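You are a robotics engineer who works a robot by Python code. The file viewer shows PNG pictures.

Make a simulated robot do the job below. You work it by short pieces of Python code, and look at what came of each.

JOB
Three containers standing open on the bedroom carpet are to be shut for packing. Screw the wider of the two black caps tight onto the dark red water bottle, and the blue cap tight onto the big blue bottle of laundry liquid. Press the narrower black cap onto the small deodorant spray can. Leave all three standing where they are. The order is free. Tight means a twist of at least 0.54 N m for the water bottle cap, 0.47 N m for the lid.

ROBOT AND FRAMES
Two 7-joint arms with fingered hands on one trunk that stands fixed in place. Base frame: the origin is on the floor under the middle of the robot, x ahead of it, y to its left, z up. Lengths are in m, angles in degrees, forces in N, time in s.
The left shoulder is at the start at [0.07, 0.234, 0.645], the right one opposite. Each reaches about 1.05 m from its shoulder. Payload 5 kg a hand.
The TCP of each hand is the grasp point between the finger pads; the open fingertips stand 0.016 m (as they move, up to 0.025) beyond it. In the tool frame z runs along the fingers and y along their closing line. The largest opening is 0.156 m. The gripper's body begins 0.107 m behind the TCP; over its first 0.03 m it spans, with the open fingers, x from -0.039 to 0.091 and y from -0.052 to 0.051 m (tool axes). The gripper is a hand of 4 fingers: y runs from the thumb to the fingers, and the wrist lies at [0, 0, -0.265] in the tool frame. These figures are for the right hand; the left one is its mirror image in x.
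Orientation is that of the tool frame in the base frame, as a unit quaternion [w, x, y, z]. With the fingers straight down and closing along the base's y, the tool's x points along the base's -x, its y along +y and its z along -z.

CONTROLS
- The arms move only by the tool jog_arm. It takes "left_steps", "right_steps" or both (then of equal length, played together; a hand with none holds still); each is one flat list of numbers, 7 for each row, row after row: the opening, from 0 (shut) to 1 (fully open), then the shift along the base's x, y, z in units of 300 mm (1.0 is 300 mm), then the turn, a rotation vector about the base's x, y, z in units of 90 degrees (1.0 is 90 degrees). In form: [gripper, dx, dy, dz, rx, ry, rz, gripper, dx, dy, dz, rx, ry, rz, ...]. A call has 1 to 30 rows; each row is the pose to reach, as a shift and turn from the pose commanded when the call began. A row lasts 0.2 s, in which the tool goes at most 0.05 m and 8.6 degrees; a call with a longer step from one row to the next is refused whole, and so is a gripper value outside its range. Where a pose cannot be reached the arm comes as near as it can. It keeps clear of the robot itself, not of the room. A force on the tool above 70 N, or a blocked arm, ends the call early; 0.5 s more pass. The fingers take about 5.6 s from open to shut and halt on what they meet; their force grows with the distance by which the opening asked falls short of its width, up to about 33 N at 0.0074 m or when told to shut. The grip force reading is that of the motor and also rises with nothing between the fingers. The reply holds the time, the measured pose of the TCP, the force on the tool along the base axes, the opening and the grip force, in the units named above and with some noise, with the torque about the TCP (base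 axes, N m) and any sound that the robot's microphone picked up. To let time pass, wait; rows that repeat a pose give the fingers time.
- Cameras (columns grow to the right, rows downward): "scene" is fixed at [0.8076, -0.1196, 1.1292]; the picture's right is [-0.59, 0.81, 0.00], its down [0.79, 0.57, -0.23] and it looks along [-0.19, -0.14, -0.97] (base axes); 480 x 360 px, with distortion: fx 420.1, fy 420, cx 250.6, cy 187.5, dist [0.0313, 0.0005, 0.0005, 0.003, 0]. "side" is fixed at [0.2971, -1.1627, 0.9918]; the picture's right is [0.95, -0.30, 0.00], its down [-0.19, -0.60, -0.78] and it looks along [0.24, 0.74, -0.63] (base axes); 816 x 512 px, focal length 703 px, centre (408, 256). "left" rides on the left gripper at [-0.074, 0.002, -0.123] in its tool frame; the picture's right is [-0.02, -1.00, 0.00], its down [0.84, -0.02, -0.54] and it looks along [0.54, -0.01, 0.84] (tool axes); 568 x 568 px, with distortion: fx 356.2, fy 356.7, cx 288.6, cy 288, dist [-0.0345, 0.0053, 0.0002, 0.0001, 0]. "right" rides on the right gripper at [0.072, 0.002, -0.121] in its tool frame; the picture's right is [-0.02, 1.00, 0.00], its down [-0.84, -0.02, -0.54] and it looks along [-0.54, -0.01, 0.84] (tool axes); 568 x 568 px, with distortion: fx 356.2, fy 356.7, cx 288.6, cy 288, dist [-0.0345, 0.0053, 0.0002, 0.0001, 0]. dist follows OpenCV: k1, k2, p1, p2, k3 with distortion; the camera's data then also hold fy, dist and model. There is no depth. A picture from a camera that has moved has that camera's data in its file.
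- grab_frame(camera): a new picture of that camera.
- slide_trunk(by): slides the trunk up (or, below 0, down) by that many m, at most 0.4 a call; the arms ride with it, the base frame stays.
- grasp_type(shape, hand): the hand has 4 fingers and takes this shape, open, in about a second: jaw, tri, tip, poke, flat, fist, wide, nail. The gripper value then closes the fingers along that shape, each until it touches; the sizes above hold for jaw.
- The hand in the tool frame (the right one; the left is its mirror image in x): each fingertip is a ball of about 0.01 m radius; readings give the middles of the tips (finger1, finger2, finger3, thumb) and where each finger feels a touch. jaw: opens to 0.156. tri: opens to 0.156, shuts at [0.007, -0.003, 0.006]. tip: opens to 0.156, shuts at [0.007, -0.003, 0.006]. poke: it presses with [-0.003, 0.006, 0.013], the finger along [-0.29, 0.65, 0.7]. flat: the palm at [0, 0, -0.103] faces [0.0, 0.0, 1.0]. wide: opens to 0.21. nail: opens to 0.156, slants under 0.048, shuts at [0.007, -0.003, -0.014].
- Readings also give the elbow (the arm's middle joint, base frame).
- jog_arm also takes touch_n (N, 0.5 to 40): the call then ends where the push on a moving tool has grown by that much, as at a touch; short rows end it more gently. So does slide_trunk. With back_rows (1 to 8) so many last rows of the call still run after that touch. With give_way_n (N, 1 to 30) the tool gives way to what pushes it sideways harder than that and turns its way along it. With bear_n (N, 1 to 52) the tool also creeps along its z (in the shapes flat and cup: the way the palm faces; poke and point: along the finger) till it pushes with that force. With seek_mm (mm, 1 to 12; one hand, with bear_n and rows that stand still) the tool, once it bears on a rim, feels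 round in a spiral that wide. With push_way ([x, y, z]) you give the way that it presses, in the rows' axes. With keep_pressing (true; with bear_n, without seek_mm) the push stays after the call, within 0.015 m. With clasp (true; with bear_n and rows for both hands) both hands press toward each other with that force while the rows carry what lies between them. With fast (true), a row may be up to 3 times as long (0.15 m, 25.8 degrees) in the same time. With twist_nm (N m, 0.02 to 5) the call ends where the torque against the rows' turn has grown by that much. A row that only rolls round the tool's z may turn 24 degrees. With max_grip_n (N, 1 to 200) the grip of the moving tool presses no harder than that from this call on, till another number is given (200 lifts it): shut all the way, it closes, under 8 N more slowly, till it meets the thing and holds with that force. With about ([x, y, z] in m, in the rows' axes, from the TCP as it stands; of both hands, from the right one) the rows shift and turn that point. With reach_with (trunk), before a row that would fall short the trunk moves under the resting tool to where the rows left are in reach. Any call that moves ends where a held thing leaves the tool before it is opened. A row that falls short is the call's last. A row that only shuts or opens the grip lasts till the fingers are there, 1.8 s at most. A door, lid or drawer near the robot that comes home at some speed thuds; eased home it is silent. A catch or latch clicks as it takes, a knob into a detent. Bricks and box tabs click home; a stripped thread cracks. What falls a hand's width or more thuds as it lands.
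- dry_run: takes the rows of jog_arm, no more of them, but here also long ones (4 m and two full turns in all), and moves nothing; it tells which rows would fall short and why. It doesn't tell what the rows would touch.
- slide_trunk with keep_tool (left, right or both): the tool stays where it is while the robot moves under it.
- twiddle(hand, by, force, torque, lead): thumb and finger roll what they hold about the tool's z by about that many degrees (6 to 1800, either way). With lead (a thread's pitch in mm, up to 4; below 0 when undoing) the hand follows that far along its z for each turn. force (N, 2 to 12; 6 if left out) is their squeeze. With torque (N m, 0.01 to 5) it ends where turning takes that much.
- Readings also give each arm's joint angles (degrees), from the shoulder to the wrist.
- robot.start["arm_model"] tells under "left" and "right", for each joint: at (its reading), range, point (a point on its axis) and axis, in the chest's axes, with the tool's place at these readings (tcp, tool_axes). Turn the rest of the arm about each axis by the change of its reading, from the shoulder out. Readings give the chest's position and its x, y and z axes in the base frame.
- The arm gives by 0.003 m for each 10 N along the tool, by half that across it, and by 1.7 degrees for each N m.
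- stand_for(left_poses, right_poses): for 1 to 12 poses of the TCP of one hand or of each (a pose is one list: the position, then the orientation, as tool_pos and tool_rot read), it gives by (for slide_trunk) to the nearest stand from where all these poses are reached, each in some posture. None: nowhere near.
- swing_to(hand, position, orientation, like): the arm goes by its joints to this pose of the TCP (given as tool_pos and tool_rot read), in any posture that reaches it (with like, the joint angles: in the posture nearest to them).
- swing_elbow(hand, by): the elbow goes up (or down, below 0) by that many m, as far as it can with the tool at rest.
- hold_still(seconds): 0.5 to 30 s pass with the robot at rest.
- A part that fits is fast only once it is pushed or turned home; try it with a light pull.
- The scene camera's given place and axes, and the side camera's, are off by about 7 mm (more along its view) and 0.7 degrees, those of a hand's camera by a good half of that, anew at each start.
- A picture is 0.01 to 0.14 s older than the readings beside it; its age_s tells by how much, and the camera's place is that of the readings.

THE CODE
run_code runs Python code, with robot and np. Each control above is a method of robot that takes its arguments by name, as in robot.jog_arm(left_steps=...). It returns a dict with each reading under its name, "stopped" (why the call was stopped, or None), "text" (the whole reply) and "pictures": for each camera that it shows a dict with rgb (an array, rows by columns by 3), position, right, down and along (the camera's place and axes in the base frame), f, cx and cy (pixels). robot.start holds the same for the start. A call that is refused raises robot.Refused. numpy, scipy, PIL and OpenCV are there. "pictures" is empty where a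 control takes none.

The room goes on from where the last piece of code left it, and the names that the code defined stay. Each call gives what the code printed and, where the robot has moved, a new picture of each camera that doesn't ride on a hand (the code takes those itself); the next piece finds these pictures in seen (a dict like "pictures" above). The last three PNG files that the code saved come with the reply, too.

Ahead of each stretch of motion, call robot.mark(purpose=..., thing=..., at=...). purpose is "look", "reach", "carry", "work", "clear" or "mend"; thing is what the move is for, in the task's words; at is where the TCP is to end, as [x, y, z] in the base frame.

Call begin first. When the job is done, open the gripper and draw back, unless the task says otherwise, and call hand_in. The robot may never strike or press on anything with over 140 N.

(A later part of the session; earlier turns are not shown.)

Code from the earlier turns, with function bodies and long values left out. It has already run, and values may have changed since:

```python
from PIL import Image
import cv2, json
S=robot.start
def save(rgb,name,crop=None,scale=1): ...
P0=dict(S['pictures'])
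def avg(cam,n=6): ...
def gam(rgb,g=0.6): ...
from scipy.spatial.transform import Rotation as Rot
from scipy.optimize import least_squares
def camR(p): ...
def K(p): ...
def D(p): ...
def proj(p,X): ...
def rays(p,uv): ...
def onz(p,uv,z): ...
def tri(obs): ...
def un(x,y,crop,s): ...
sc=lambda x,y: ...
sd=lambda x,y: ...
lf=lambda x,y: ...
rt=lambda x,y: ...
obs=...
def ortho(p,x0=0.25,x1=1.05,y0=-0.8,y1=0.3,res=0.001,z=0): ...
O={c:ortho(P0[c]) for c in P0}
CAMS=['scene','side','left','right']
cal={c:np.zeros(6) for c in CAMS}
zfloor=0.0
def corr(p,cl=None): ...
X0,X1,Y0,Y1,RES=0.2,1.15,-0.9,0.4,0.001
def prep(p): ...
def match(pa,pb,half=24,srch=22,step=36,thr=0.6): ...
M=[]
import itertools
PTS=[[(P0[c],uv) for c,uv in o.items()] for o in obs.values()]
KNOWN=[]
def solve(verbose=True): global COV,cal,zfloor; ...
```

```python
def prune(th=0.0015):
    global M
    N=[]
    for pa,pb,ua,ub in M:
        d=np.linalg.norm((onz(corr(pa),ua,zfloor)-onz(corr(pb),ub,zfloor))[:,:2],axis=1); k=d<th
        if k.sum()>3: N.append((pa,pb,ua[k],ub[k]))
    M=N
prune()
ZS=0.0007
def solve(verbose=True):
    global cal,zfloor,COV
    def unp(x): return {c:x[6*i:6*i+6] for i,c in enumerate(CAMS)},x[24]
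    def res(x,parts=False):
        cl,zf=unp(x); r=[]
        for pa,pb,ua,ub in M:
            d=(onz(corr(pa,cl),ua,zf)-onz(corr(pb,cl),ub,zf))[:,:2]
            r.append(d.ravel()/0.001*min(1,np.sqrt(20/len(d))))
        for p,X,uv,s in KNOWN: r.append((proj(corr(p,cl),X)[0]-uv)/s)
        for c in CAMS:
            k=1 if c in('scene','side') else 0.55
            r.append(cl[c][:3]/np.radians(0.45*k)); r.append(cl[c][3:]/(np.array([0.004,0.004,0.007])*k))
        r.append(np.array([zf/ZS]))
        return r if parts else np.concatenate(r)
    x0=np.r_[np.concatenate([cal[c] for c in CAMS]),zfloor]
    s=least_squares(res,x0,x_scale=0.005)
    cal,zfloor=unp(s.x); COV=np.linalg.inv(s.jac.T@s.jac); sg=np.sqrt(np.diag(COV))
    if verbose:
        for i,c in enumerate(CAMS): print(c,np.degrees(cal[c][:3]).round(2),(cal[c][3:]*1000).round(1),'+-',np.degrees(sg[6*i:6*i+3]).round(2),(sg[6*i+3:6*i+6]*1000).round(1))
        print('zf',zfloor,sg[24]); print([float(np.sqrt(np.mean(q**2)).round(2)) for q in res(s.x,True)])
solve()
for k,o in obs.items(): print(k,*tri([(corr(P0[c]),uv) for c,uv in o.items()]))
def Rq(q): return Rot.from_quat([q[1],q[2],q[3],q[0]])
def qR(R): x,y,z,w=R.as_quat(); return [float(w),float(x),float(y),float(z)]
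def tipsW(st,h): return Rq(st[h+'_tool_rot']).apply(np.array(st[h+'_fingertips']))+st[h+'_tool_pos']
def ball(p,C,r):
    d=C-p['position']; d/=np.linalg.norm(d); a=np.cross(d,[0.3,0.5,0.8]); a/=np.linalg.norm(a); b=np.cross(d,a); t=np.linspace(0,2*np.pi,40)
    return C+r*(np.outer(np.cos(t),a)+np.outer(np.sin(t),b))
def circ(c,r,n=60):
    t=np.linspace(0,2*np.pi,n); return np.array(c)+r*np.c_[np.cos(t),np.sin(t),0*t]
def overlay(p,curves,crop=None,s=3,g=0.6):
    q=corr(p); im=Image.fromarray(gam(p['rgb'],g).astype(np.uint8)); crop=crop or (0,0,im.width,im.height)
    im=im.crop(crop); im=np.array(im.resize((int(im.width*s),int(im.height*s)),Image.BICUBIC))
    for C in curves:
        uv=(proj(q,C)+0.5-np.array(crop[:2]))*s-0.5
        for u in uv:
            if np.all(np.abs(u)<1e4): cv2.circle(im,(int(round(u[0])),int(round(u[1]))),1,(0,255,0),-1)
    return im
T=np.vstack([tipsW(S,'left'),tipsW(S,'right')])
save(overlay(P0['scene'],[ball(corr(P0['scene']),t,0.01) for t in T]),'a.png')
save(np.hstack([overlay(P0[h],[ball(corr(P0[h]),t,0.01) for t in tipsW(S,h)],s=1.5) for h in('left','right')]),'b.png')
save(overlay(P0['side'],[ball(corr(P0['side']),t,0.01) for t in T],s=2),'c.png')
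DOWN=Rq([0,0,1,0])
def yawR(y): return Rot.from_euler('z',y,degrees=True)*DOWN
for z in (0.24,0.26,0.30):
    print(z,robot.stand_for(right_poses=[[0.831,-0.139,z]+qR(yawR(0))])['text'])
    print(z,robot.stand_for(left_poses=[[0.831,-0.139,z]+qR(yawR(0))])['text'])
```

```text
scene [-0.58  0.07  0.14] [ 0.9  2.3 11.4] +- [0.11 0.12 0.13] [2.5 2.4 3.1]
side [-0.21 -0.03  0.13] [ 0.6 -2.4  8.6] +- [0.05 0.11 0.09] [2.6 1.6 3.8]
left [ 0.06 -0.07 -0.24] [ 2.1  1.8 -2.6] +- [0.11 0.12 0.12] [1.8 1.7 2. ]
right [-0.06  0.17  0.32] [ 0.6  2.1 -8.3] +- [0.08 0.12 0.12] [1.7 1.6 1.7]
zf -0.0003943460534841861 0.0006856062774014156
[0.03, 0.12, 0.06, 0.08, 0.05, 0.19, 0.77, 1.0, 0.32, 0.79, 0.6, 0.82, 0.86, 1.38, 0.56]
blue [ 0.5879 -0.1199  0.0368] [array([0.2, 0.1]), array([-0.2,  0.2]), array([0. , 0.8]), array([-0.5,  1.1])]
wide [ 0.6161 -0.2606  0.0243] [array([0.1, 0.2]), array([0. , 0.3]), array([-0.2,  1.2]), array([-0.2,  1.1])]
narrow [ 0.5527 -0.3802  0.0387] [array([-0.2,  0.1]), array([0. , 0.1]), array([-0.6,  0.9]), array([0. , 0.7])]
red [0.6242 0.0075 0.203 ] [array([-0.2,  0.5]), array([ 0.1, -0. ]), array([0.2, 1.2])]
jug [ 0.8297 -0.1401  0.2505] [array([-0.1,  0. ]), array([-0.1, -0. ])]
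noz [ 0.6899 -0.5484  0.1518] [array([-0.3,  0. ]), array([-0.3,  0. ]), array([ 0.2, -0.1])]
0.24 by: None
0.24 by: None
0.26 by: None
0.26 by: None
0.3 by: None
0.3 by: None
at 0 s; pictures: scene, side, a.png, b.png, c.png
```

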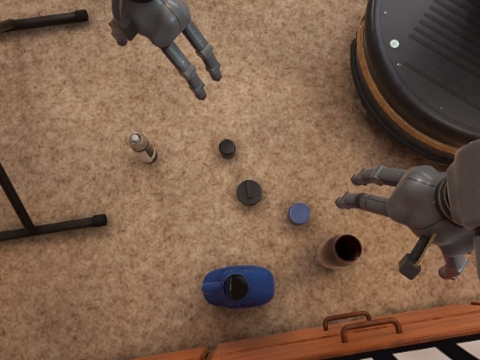

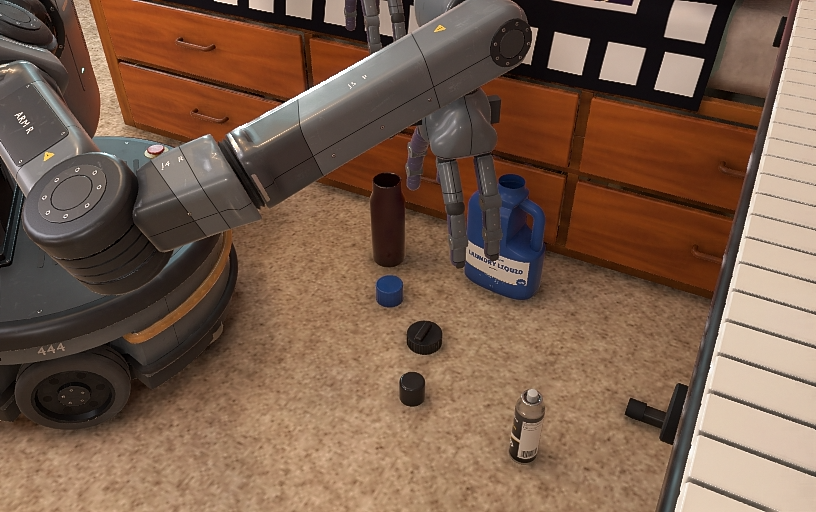

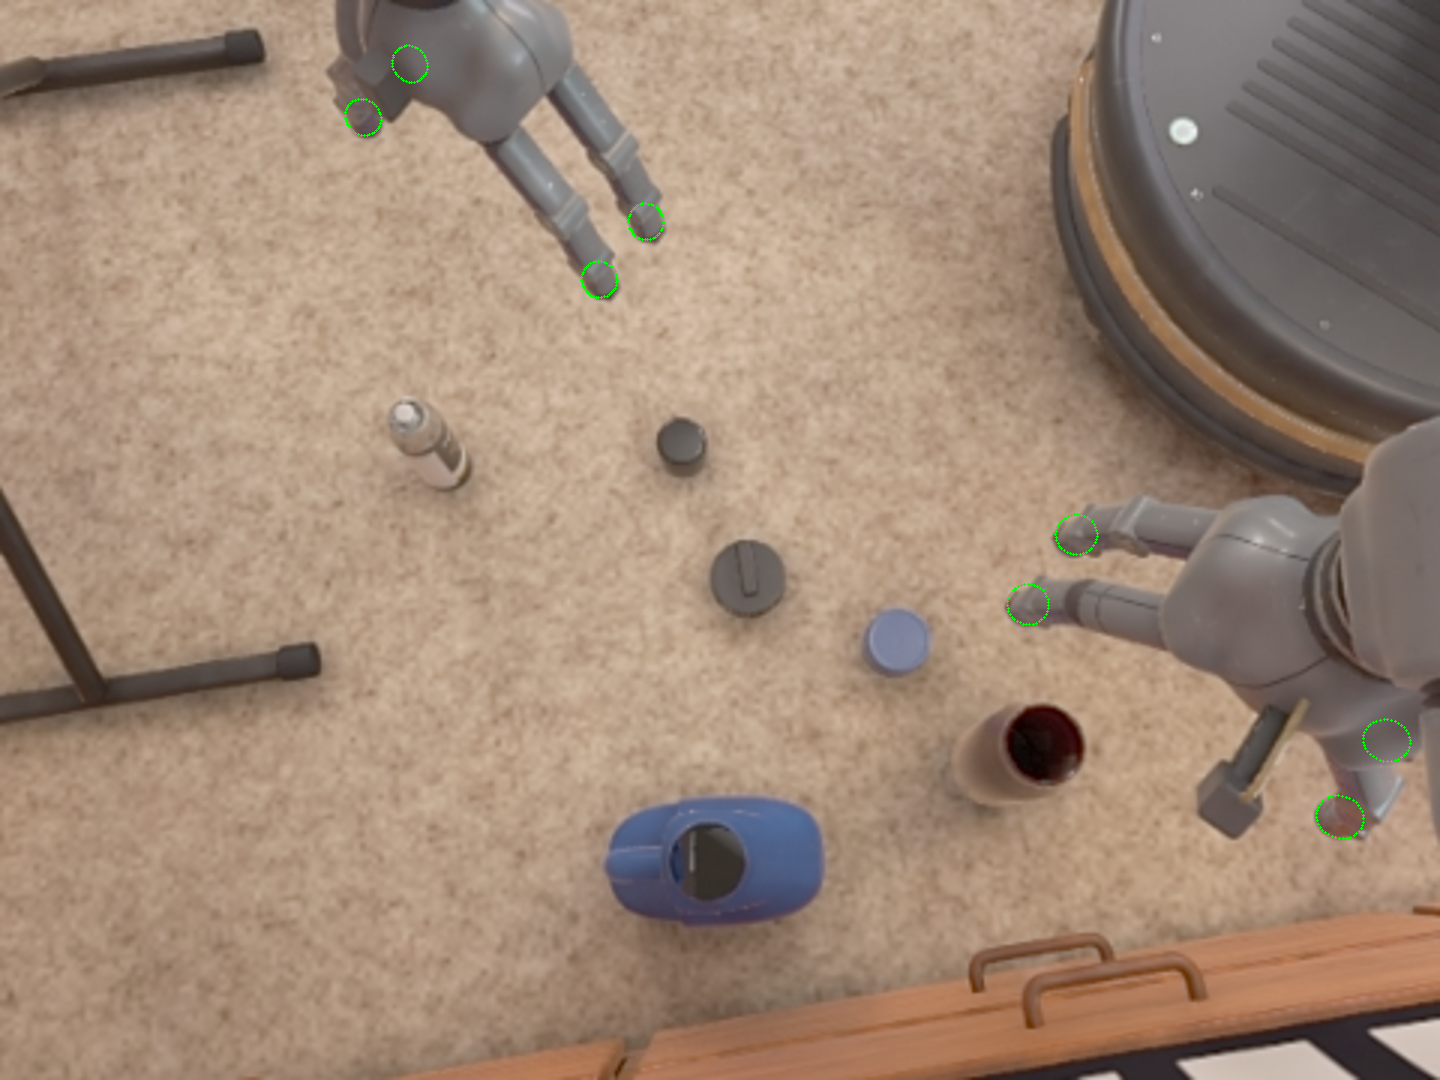

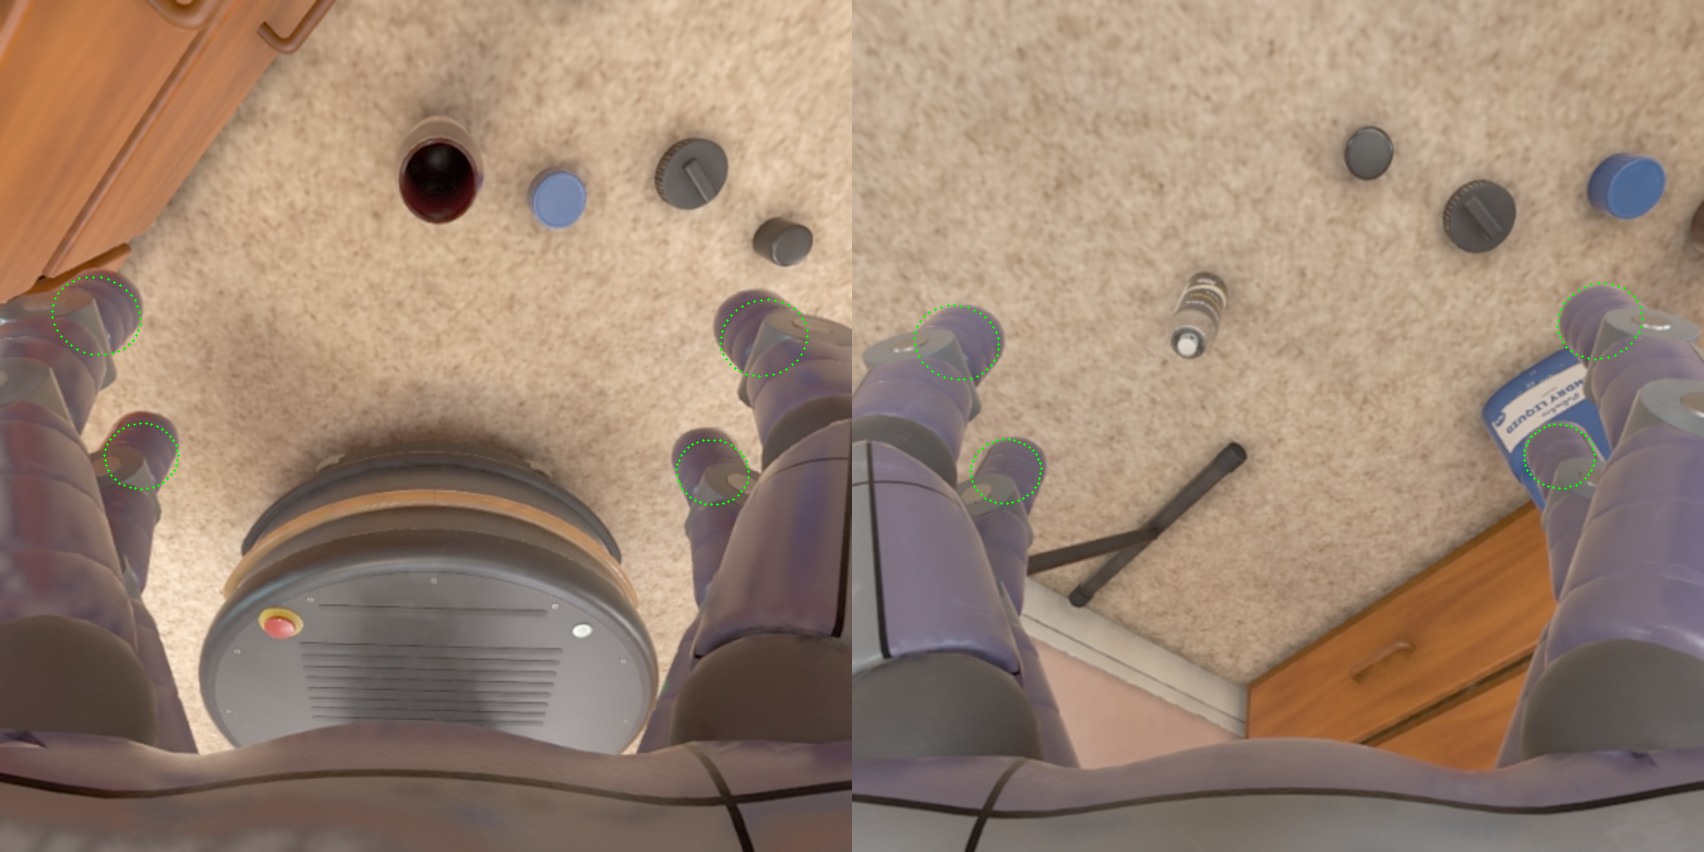

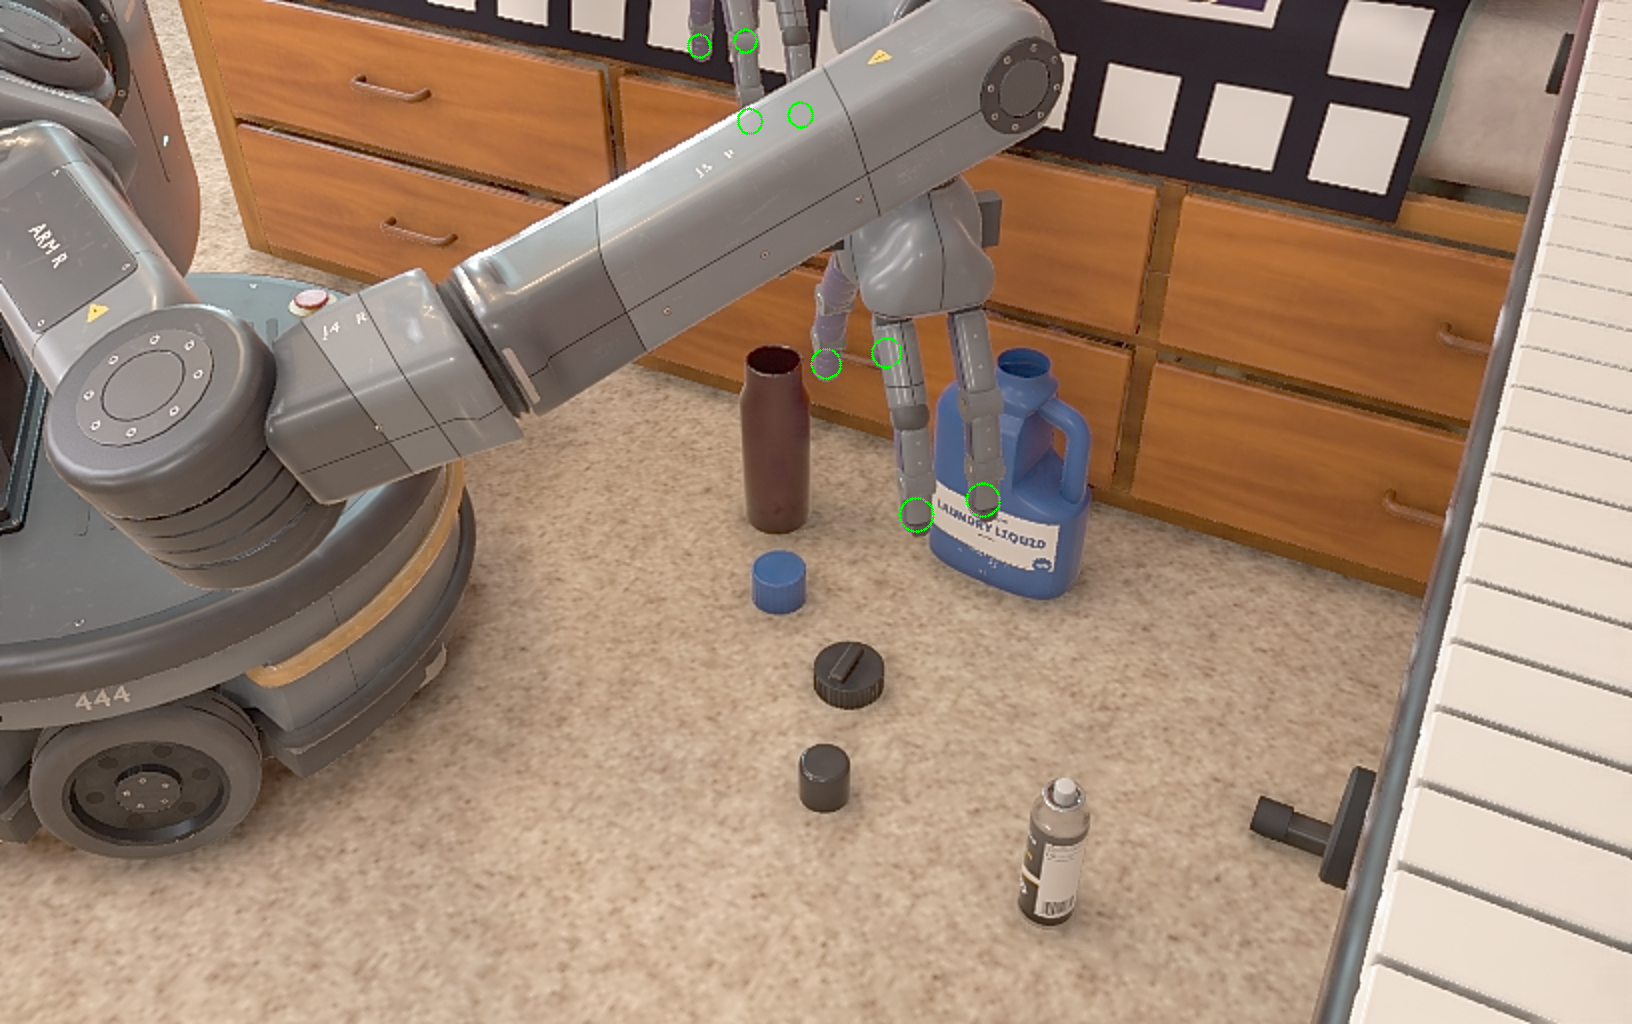

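```python
AM=S['arm_model']
def fk(h,q,chest=None,links=False):
    m=AM[h]; R=np.eye(3); t=np.zeros(3); pts=[]
    for i in range(7):
        a=np.array(m['axis'][i]); a=a/np.linalg.norm(a); p=np.array(m['point'][i])
        pts.append(R@p+t)
        Ri=Rot.from_rotvec(a*np.radians(q[i]-m['at'][i])).as_matrix()
        t=R@(p-Ri@p)+t; R=R@Ri
    ch=np.array(S['chest position'] if chest is None else chest)
    P=R@np.array(m['tcp'])+t+ch; RR=Rot.from_matrix(R@np.array(m['tool_axes']).T)
    return (P,RR,np.array(pts)+ch) if links else (P,RR)
for e in (2,5,10,15,20,25,30,35,40,50):
    q=list(AM['right']['at']); q[3]=e; _,_,pts=fk('right',q,links=True); print(e,np.linalg.norm(pts[5]-pts[1]).round(4))
def row(h,st,g,p,R):
    p0=np.array(st[h+'_tool_pos']); R0=Rq(st[h+'_tool_rot'])
    return [g]+list((np.array(p)-p0)/0.3)+list((R*R0.inv()).as_rotvec(degrees=True)/90)
for x in (0.79,0.80,0.81,0.82,0.83):
  for z in (0.25,0.30):
    r=robot.dry_run(right_steps=row('right',S,1,[x,-0.14,z],yawR(30)))
    print(x,z,r['text'],'|',robot.stand_for(right_poses=[[x,-0.14,z]+qR(yawR(30))])['text'])
```

```text
2 0.7769
5 0.7764
10 0.7745
15 0.771
20 0.7661
25 0.7598
30 0.752
35 0.7428
40 0.7322
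50 0.7069
0.79 0.25 every row is in reach
right fingertips at the last pose, as now bent (base frame): [[0.727, -0.077, 0.244], [0.765, -0.055, 0.244], [0.852, -0.206, 0.244], [0.814, -0.228, 0.244]] | by: 0.0
0.79 0.3 every row is in reach
right fingertips at the last pose, as now bent (base frame): [[0.727, -0.077, 0.294], [0.765, -0.055, 0.294], [0.852, -0.206, 0.294], [0.814, -0.228, 0.294]] | by: 0.0
0.8 0.25 every row is in reach
right fingertips at the last pose, as now bent (base frame): [[0.737, -0.077, 0.244], [0.775, -0.055, 0.244], [0.862, -0.206, 0.244], [0.824, -0.228, 0.244]] | by: 0.0
0.8 0.3 every row is in reach
right fingertips at the last pose, as now bent (base frame): [[0.737, -0.077, 0.294], [0.775, -0.055, 0.294], [0.862, -0.206, 0.294], [0.824, -0.228, 0.294]] | by: 0.0
0.81 0.25 every row is in reach
right fingertips at the last pose, as now bent (base frame): [[0.747, -0.077, 0.244], [0.785, -0.055, 0.244], [0.872, -0.206, 0.244], [0.834, -0.228, 0.244]] | by: None
0.81 0.3 every row is in reach
right fingertips at the last pose, as now bent (base frame): [[0.747, -0.077, 0.294], [0.785, -0.055, 0.294], [0.872, -0.206, 0.294], [0.834, -0.228, 0.294]] | by: None
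0.82 0.25 every row is in reach
right fingertips at the last pose, as now bent (base frame): [[0.757, -0.077, 0.244], [0.795, -0.055, 0.244], [0.882, -0.206, 0.244], [0.844, -0.228, 0.244]] | by: None
0.82 0.3 every row is in reach
right fingertips at the last pose, as now bent (base frame): [[0.757, -0.077, 0.294], [0.795, -0.055, 0.294], [0.882, -0.206, 0.294], [0.844, -0.228, 0.294]] | by: None
0.83 0.25 every row is in reach
right fingertips at the last pose, as now bent (base frame): [[0.767, -0.077, 0.244], [0.805, -0.055, 0.244], [0.892, -0.206, 0.244], [0.854, -0.228, 0.244]] | by: None
0.83 0.3 every row is in reach
right fingertips at the last pose, as now bent (base frame): [[0.767, -0.077, 0.294], [0.805, -0.055, 0.294], [0.892, -0.206, 0.294], [0.854, -0.228, 0.294]] | by: None
at 0 s; pictures: scene, side
```

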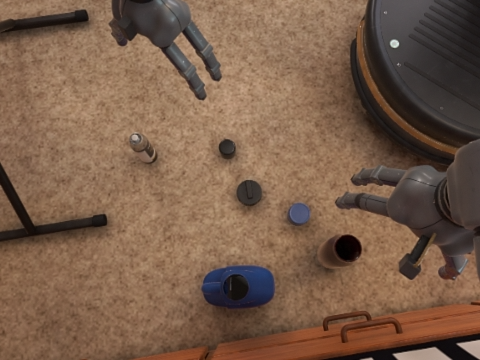

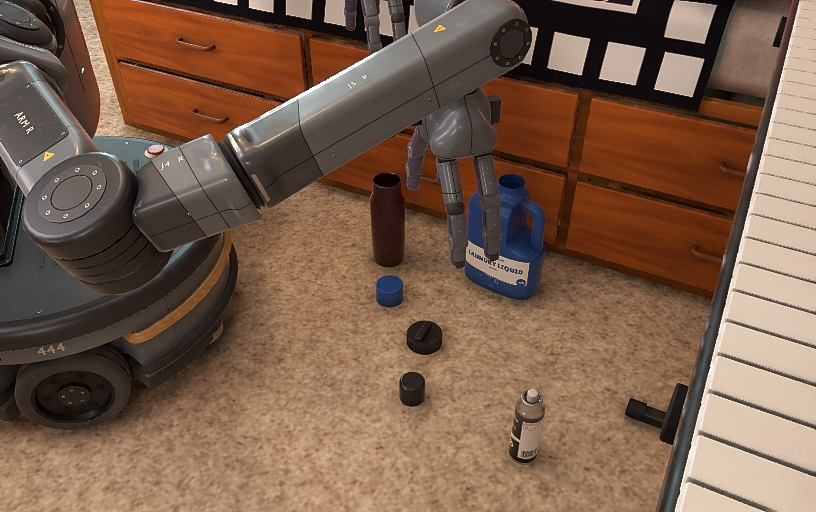

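```python
for x in (0.833,0.836,0.84,0.85):
    r=robot.dry_run(right_steps=row('right',S,1,[x,-0.14,0.245],yawR(30)))
    print(x,r['text'].split('\nright fing')[0])
G=dict(blue=[(0.5879,-0.1199),[(0.0265,0),(0.0265,0.0368)]],wide=[(0.6161,-0.2606),[(0.033,0),(0.033,0.0243)]],narrow=[(0.5527,-0.3802),[(0.0215,0),(0.0215,0.036)]],
 red=[(0.6242,0.0075),[(0.0285,0.203),(0.035,0.16),(0.035,0.005)]],jug=[(0.8297,-0.1401),[(0.025,0.2505),(0.025,0.23)]],can=[(0.6899,-0.5484),[(0.021,0.003),(0.021,0.12),(0.015,0.138),(0.007,0.152)]])
def curves(G): return [circ([*c,z],r,40) for c,l in G.values() for r,z in l]
save(overlay(P0['side'],curves(G),(350,160,560,320),7),'a.png')
save(overlay(P0['side'],curves(G),(360,300,570,475),7),'b.png')
save(overlay(P0['scene'],curves(G),(110,120,380,320),5),'c.png')
c=corr(P0['scene']);s_=corr(P0['side'])
print('bed foot',onz(s_,[[125,125],[445,222],[712,298]],0))
print('bed foot',onz(corr(P0['right']),[[265,457],[455,338]],0))
for z in (0.3,0.35,0.4,0.45): print('bed edge scene',z,onz(c,[[220,343],[470,304],[400,350]],z).round(3).tolist())
```

```text
0.833 every row is in reach
0.836 right hand would fall short: row 1 (row 1: joint 4 at its end (1 is at the shoulder); short by 0.006 m and 0.0 degrees; another posture of the arm reaches the last pose; with reach_with the robot looks for a place from which the rows are in reach)
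0.84 right hand would fall short: row 1 (row 1: joint 5 at its end (1 is at the shoulder); short by 0.011 m and 1.0 degrees; another posture of the arm reaches the last pose; with reach_with the robot looks for a place from which the rows are in reach)
0.85 right hand would fall short: row 1 (row 1: joint 5 at its end (1 is at the shoulder); short by 0.024 m and 1.0 degrees; no clear posture reaches the last pose from here; it does with the tool turned by [15.0, -26.0, 0.0] degrees about the base axes; with reach_with the robot looks for a place from which the rows are in reach)
bed foot [[ 0.072   0.8157 -0.    ]
 [ 0.788   0.0914  0.    ]
 [ 1.2224 -0.326   0.    ]]
bed foot [[ 1.4548 -0.5501  0.    ]
 [ 1.023  -0.106   0.    ]]
bed edge scene 0.3 [[0.926, -0.102, 0.3], [0.598, 0.232, 0.3], [0.743, 0.169, 0.3]]
bed edge scene 0.35 [[0.918, -0.104, 0.35], [0.611, 0.21, 0.35], [0.747, 0.152, 0.35]]
bed edge scene 0.4 [[0.911, -0.105, 0.4], [0.624, 0.189, 0.4], [0.751, 0.134, 0.4]]
bed edge scene 0.45 [[0.904, -0.106, 0.45], [0.637, 0.167, 0.45], [0.755, 0.116, 0.45]]
at 0 s; pictures: scene, side, a.png, b.png, c.png
```

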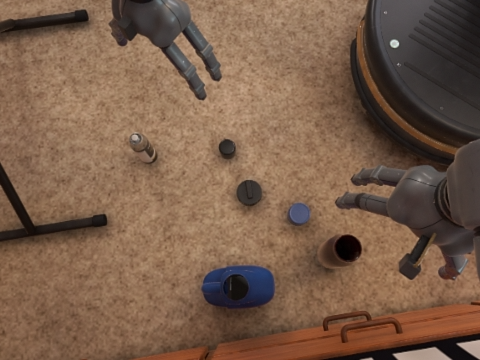

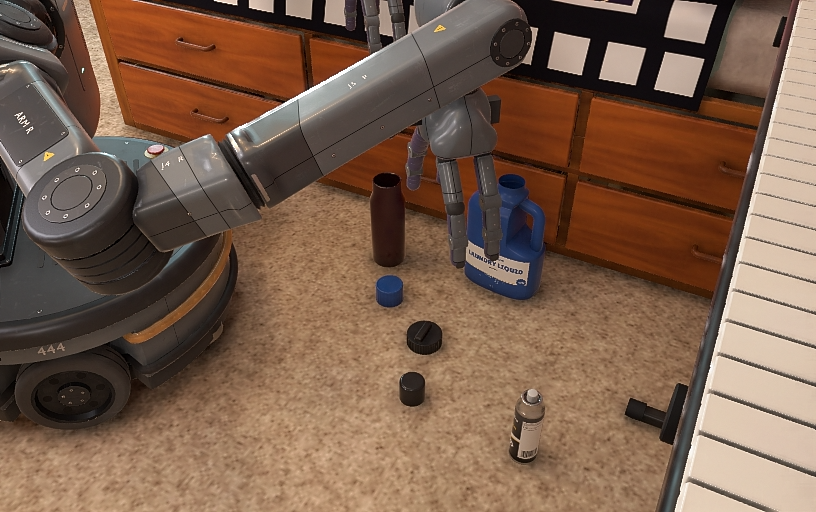

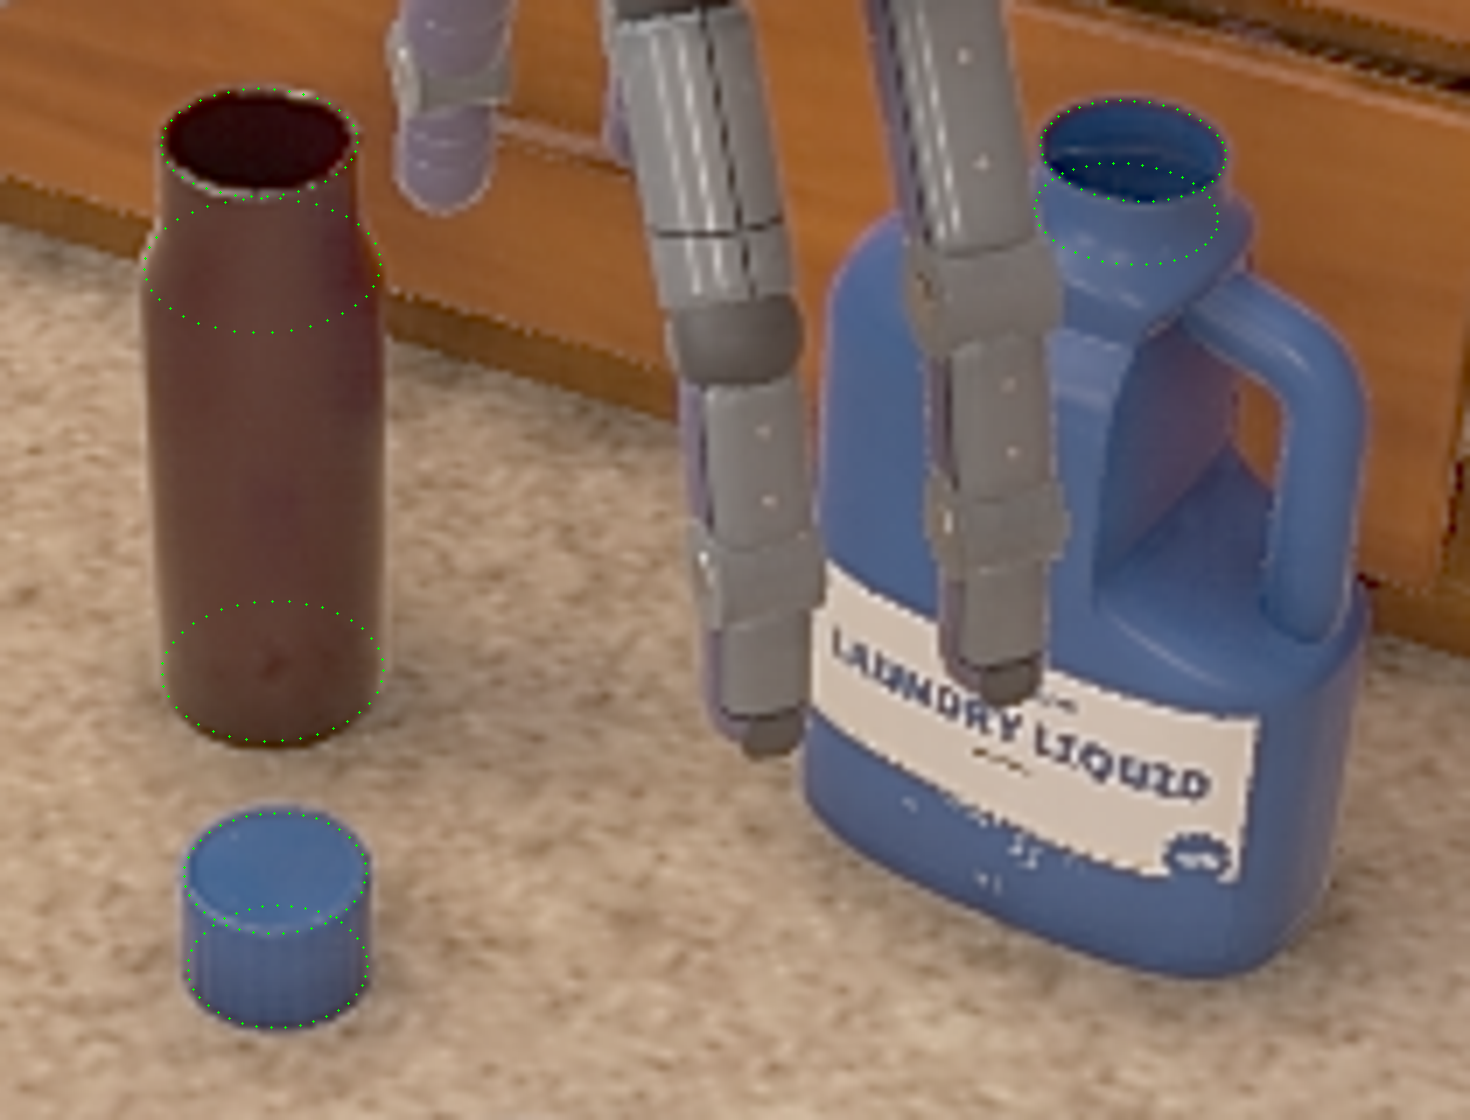

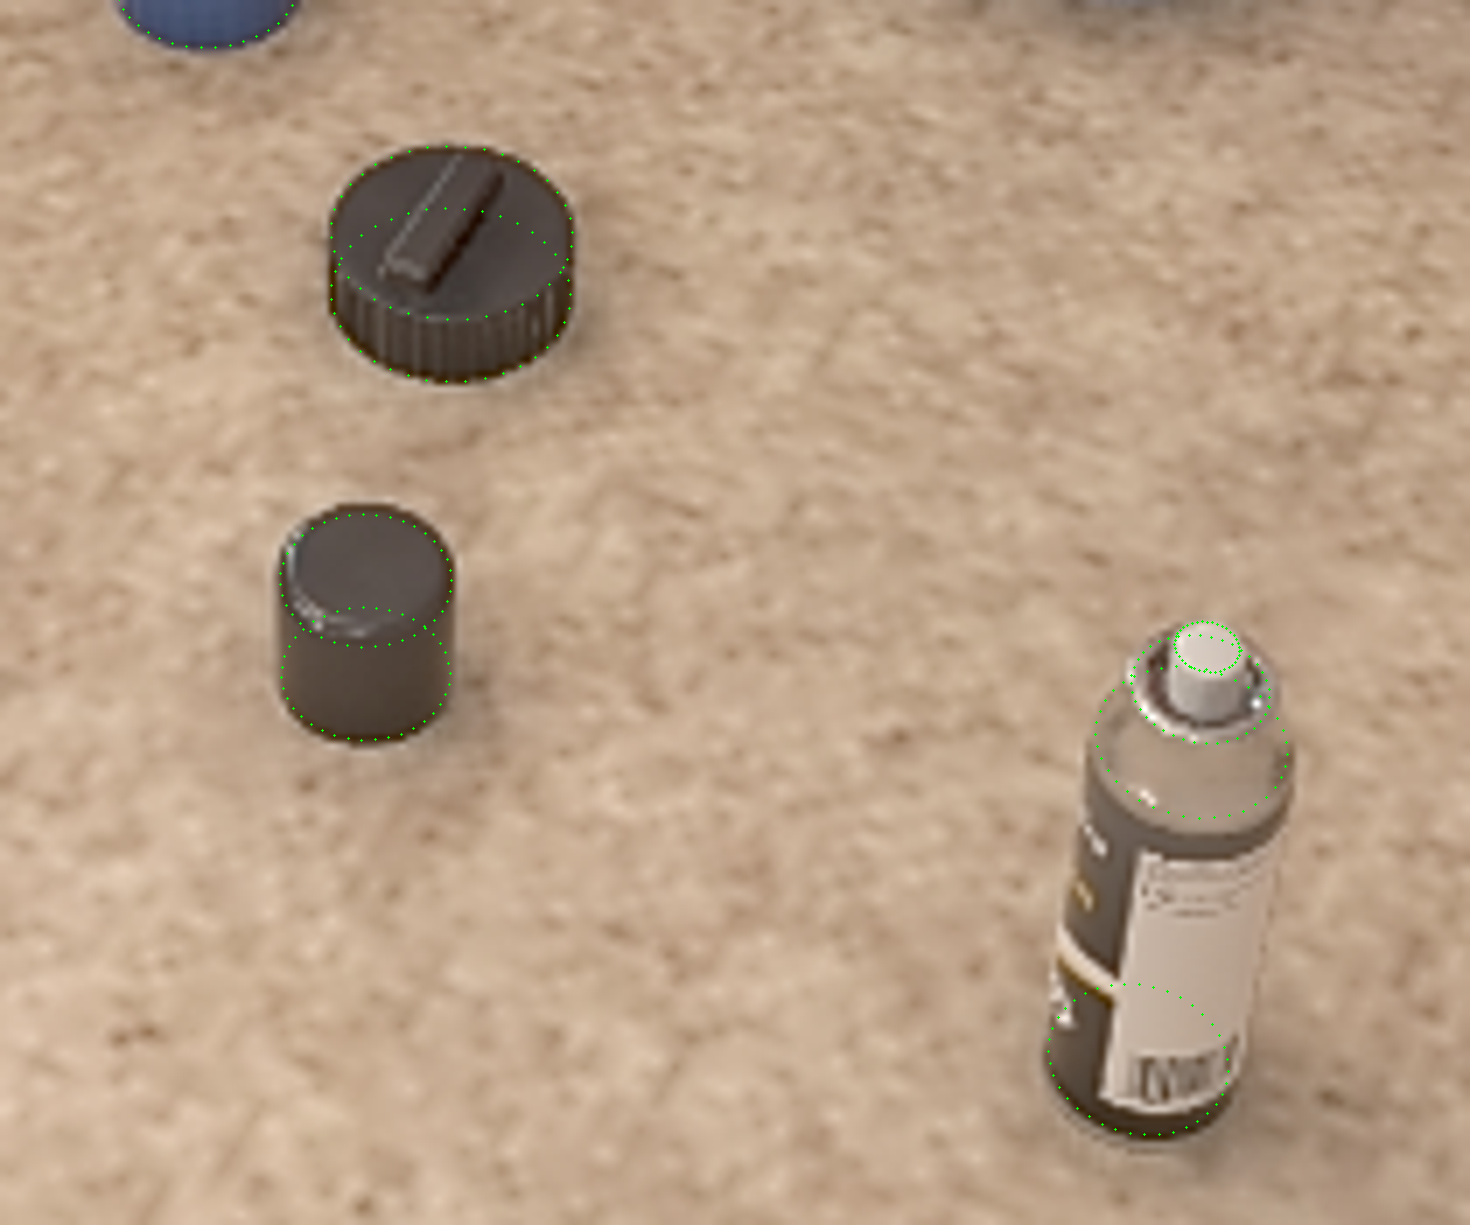

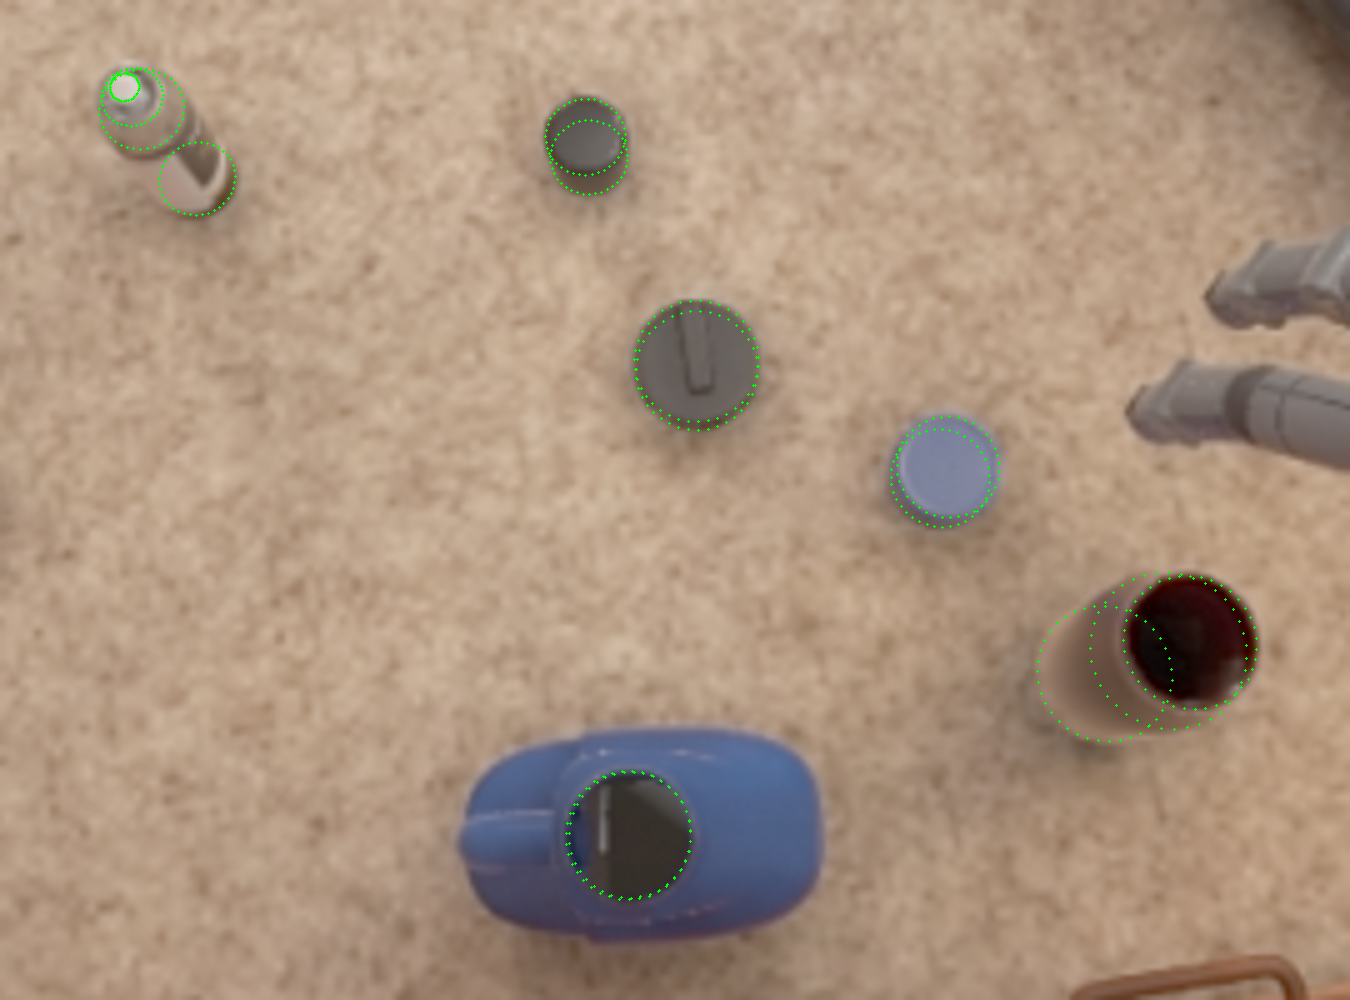

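```python
from scipy.interpolate import BSpline
ST=dict(S)
def upd(r,show=True):
    for k,v in r.items():
        if k not in('pictures',): ST[k]=v
    if show: print(r['text'])
    return r
def pos(h): return np.array(ST[h+'_tool_pos'],float)
def rot(h): return Rq(ST[h+'_tool_rot'])
def yaw(h,near=0):
    x=rot(h).apply([1,0,0]); y=np.degrees(np.arctan2(-x[1],-x[0])); return y+360*round((near-y)/360)
def tilt(h): return np.degrees(rot(h).apply([0,0,1])[:2]).round(2)
def ease(n,a=0.25):
    t=(np.arange(n)+0.5)/n; v=np.minimum(1,np.minimum(t,1-t)/a); s=np.cumsum(v); return s/s[-1]
def curve(pts,s):
    pts=np.array(pts,float); n=len(pts); k=min(2,n-1)
    kn=np.r_[np.zeros(k),np.linspace(0,1,n-k+1),np.ones(k)]
    C=BSpline(kn,pts,k)(np.linspace(0,1,600)); L=np.r_[0,np.cumsum(np.linalg.norm(np.diff(C,axis=0),axis=1))]+np.arange(600)*1e-12
    return np.array([np.interp(s*L[-1],L,C[:,i]) for i in range(3)]).T
def mkrows(h,Ps,Rs,gs):
    p0,R0=pos(h),rot(h); rows=[]; prev=np.zeros(3)
    for p,R,g in zip(Ps,Rs,gs):
        v=(R*R0.inv()).as_rotvec(degrees=True); n=np.linalg.norm(v)
        if n>1e-6:
            c=[v+v/n*360*k for k in(-1,0,1)]; v=min(c,key=lambda u:np.linalg.norm(u-prev))
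        prev=v; rows.append([g,*((p-p0)/0.3),*(v/90)])
    rows=np.array(rows); d=np.diff(np.vstack([np.zeros(7),rows]),axis=0)
    print(h,len(rows),'rows; max step',(np.linalg.norm(d[:,1:4],axis=1).max()*0.3).round(4),(np.linalg.norm(d[:,4:],axis=1).max()*90).round(1))
    return [float(x) for x in rows.ravel()]
def downpath(h,pts,y0,y1,g,n,a=0.25,rfrac=(0,1)):
    s=ease(n,a); Ps=curve([pos(h)]+list(pts),s); y0=yaw(h,y0)
    u=np.clip((s-rfrac[0])/(rfrac[1]-rfrac[0]),0,1)
    gs=np.full(n,g) if np.isscalar(g) else g
    return mkrows(h,Ps,[yawR(y0+(y1-y0)*t) for t in u],gs)
def shot(c,n=4):
    p=avg(c,n); p['cam']=c; return p
NAR=np.array([0.5527,-0.3802])
robot.mark(purpose='reach',thing='narrower black cap',at=[*NAR,0.03])
upd(robot.slide_trunk(by=-0.03),False); print(ST['trunk travel left (down, up)'],pos('right'),pos('left'))
rows=downpath('right',[[*NAR,0.22],[*NAR,0.11]],0,80,0.47,15)
print(robot.dry_run(right_steps=rows)['text'])
upd(robot.jog_arm(right_steps=rows))
R1=shot('right'); save(overlay(R1,curves(G)+[ball(corr(R1),t,0.01) for t in tipsW(ST,'right')],s=2),'a.png')
```

```text
[-0.001, 0.939] [ 0.5764 -0.4634  0.4275] [0.6089 0.0099 0.4751]
right 15 rows; max step 0.0294 7.1
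every row is in reach
right fingertips at the last pose, as now bent (base frame): [[0.463, -0.387, 0.105], [0.471, -0.344, 0.105], [0.642, -0.374, 0.105], [0.635, -0.417, 0.105]]
clock: 4.4
left_tool_pos: [0.6089, 0.01, 0.4747]
left_tool_rot: [0.0, 0.0, 1.0, 0.001]
left_ft_force: [0.9, 0.1, 0.4]
left_wrist_torque: [0.0, -0.01, 0.03]
left_width: 0.1558
left_grasp_force: 0.1
left_shape: jaw
left_fingertips: [[-0.0228, 0.0876, 0.0067], [0.0217, 0.0873, 0.0061], [0.022, -0.088, 0.0057], [-0.0222, -0.0881, 0.006]]
left_joint angles: [98.0, 27.8, -84.9, 81.1, -84.3, 99.7, -35.8]
left_elbow: [0.3925, 0.3699, 0.666]
right_tool_pos: [0.5506, -0.38, 0.1091]
right_tool_rot: [-0.001, -0.643, 0.766, 0.001]
right_ft_force: [0.5, 0.2, 0.9]
right_wrist_torque: [0.02, 0.01, -0.02]
right_width: 0.0732
right_grasp_force: 0.0
right_shape: jaw
right_fingertips: [[0.0223, 0.0464, 0.0072], [-0.023, 0.0461, 0.0069], [-0.0211, -0.0455, 0.0072], [0.0226, -0.0463, 0.0066]]
right_joint angles: [34.0, 66.4, -51.8, 89.8, -110.1, 75.6, 28.8]
right_elbow: [0.1778, -0.5435, 0.4919]
right joints allow a turn about the tool's z of: [140.0, -200.0]
trunk travel left (down, up): [-0.001, 0.939]
chest position: [0.0008, -0.0004, 0.6164]
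chest axes: [[1.0, 0.0, -0.0003], [0.0, 1.0, 0.0002], [0.0003, -0.0002, 1.0]]
at 4 s; pictures: scene, side, a.png
```

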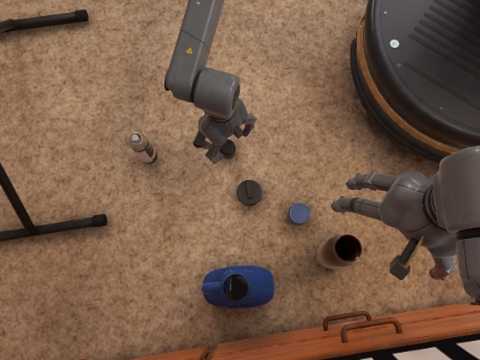

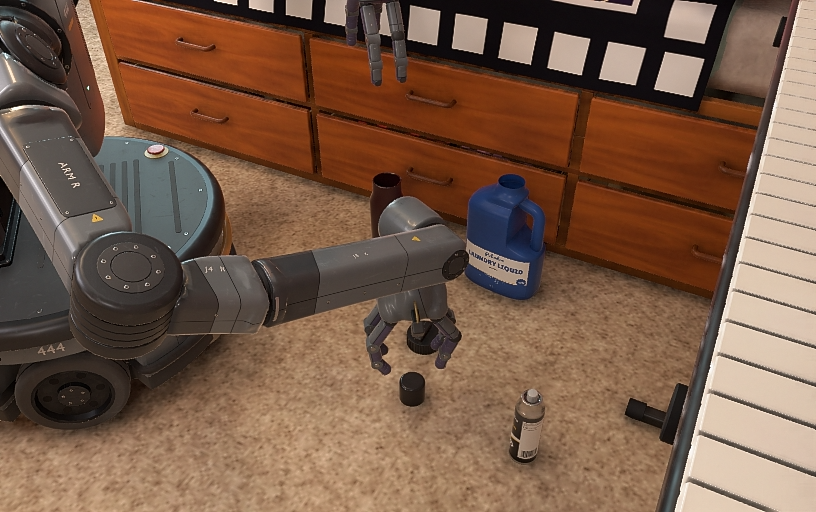

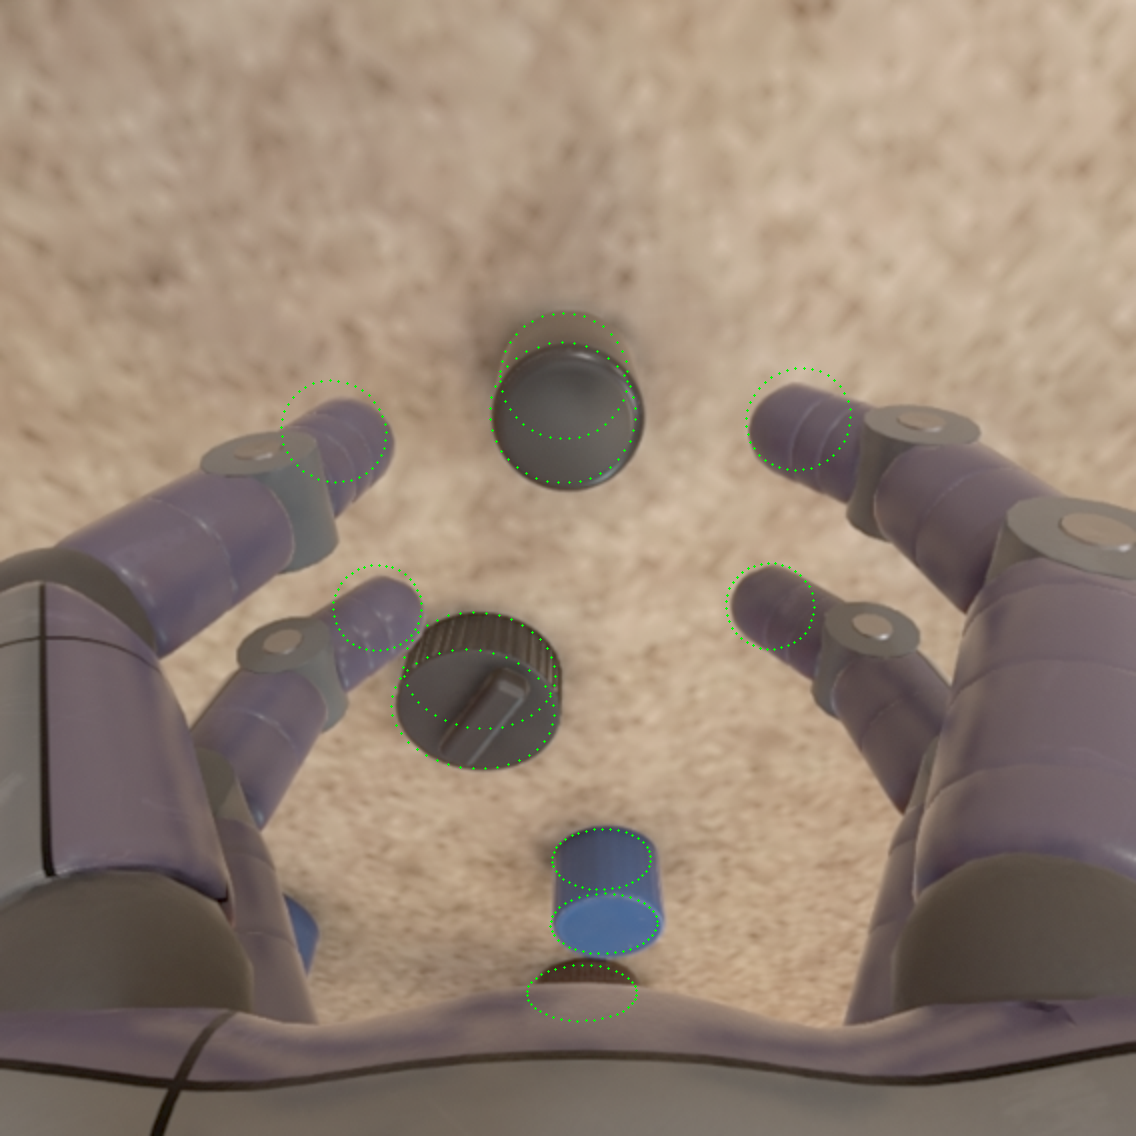

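```python
for c in ('scene','side'):
    m=match(P0[c],R1,half=20,srch=8,step=24)
    if m: M.append(m)
prune(0.004); solve(False); prune(); solve()
def refresh():
    out={}
    for k,o in obs.items():
        X,e=tri([(corr(P0[c]),uv) for c,uv in o.items() if c in('scene','side')]); out[k]=X; print(k,X,e)
    for k,kk in dict(blue='blue',wide='wide',narrow='narrow',red='red',jug='jug',can='noz').items(): G[k][0]=tuple(out[kk][:2])
    return out
W=refresh()
G['narrow'][1]=[(0.0225,0),(0.0225,0.037)]
save(overlay(R1,curves(G),(180,130,380,490),s=4),'a.png')
print(R1['position'],rot('right').apply([0.0743,0.0025,-0.1204])+pos('right'))
```

```text
scene right 91 med shift [-0.0019  0.0009] ncc 0.95
side right 101 med shift [-0.0021  0.0006] ncc 0.97
scene [-0.63  0.11  0.17] [1.5 0.9 7.9] +- [0.1  0.1  0.13] [2.2 2.  1.6]
side [-0.19 -0.05  0.16] [-0.3 -2.8  4.5] +- [0.05 0.1  0.09] [2.  1.3 1.5]
left [ 0.03 -0.12 -0.24] [ 0.7  3.1 -4.2] +- [0.1  0.11 0.12] [1.3 1.3 1.3]
right [-0.01  0.23  0.45] [ -0.3   2.2 -10.5] +- [0.05 0.09 0.11] [0.6 0.7 0.7]
zf -0.000653079315313649 0.0006645639630837515
[0.04, 0.12, 0.08, 0.08, 0.1, 0.22, 0.26, 0.22, 0.85, 0.7, 0.33, 0.55, 0.63, 1.05, 1.17, 1.68, 0.93]
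blue [ 0.587  -0.1191  0.0376] [array([-0.,  0.]), array([-0., -0.])]
wide [ 0.615  -0.2601  0.0253] [array([ 0., -0.]), array([0., 0.])]
narrow [ 0.5512 -0.3795  0.0386] [array([-0.1,  0.1]), array([-0.2, -0. ])]
red [0.6226 0.0086 0.2041] [array([-0.2,  0.1]), array([-0.2, -0.1])]
jug [ 0.8294 -0.1392  0.2512] [array([-0.1,  0. ]), array([-0.1, -0. ])]
noz [ 0.689  -0.5484  0.1519] [array([-0.2,  0.1]), array([-0.4, -0. ])]
[ 0.5359 -0.4501  0.2295] [ 0.5356 -0.4528  0.2295]
at 4 s; pictures: a.png
```

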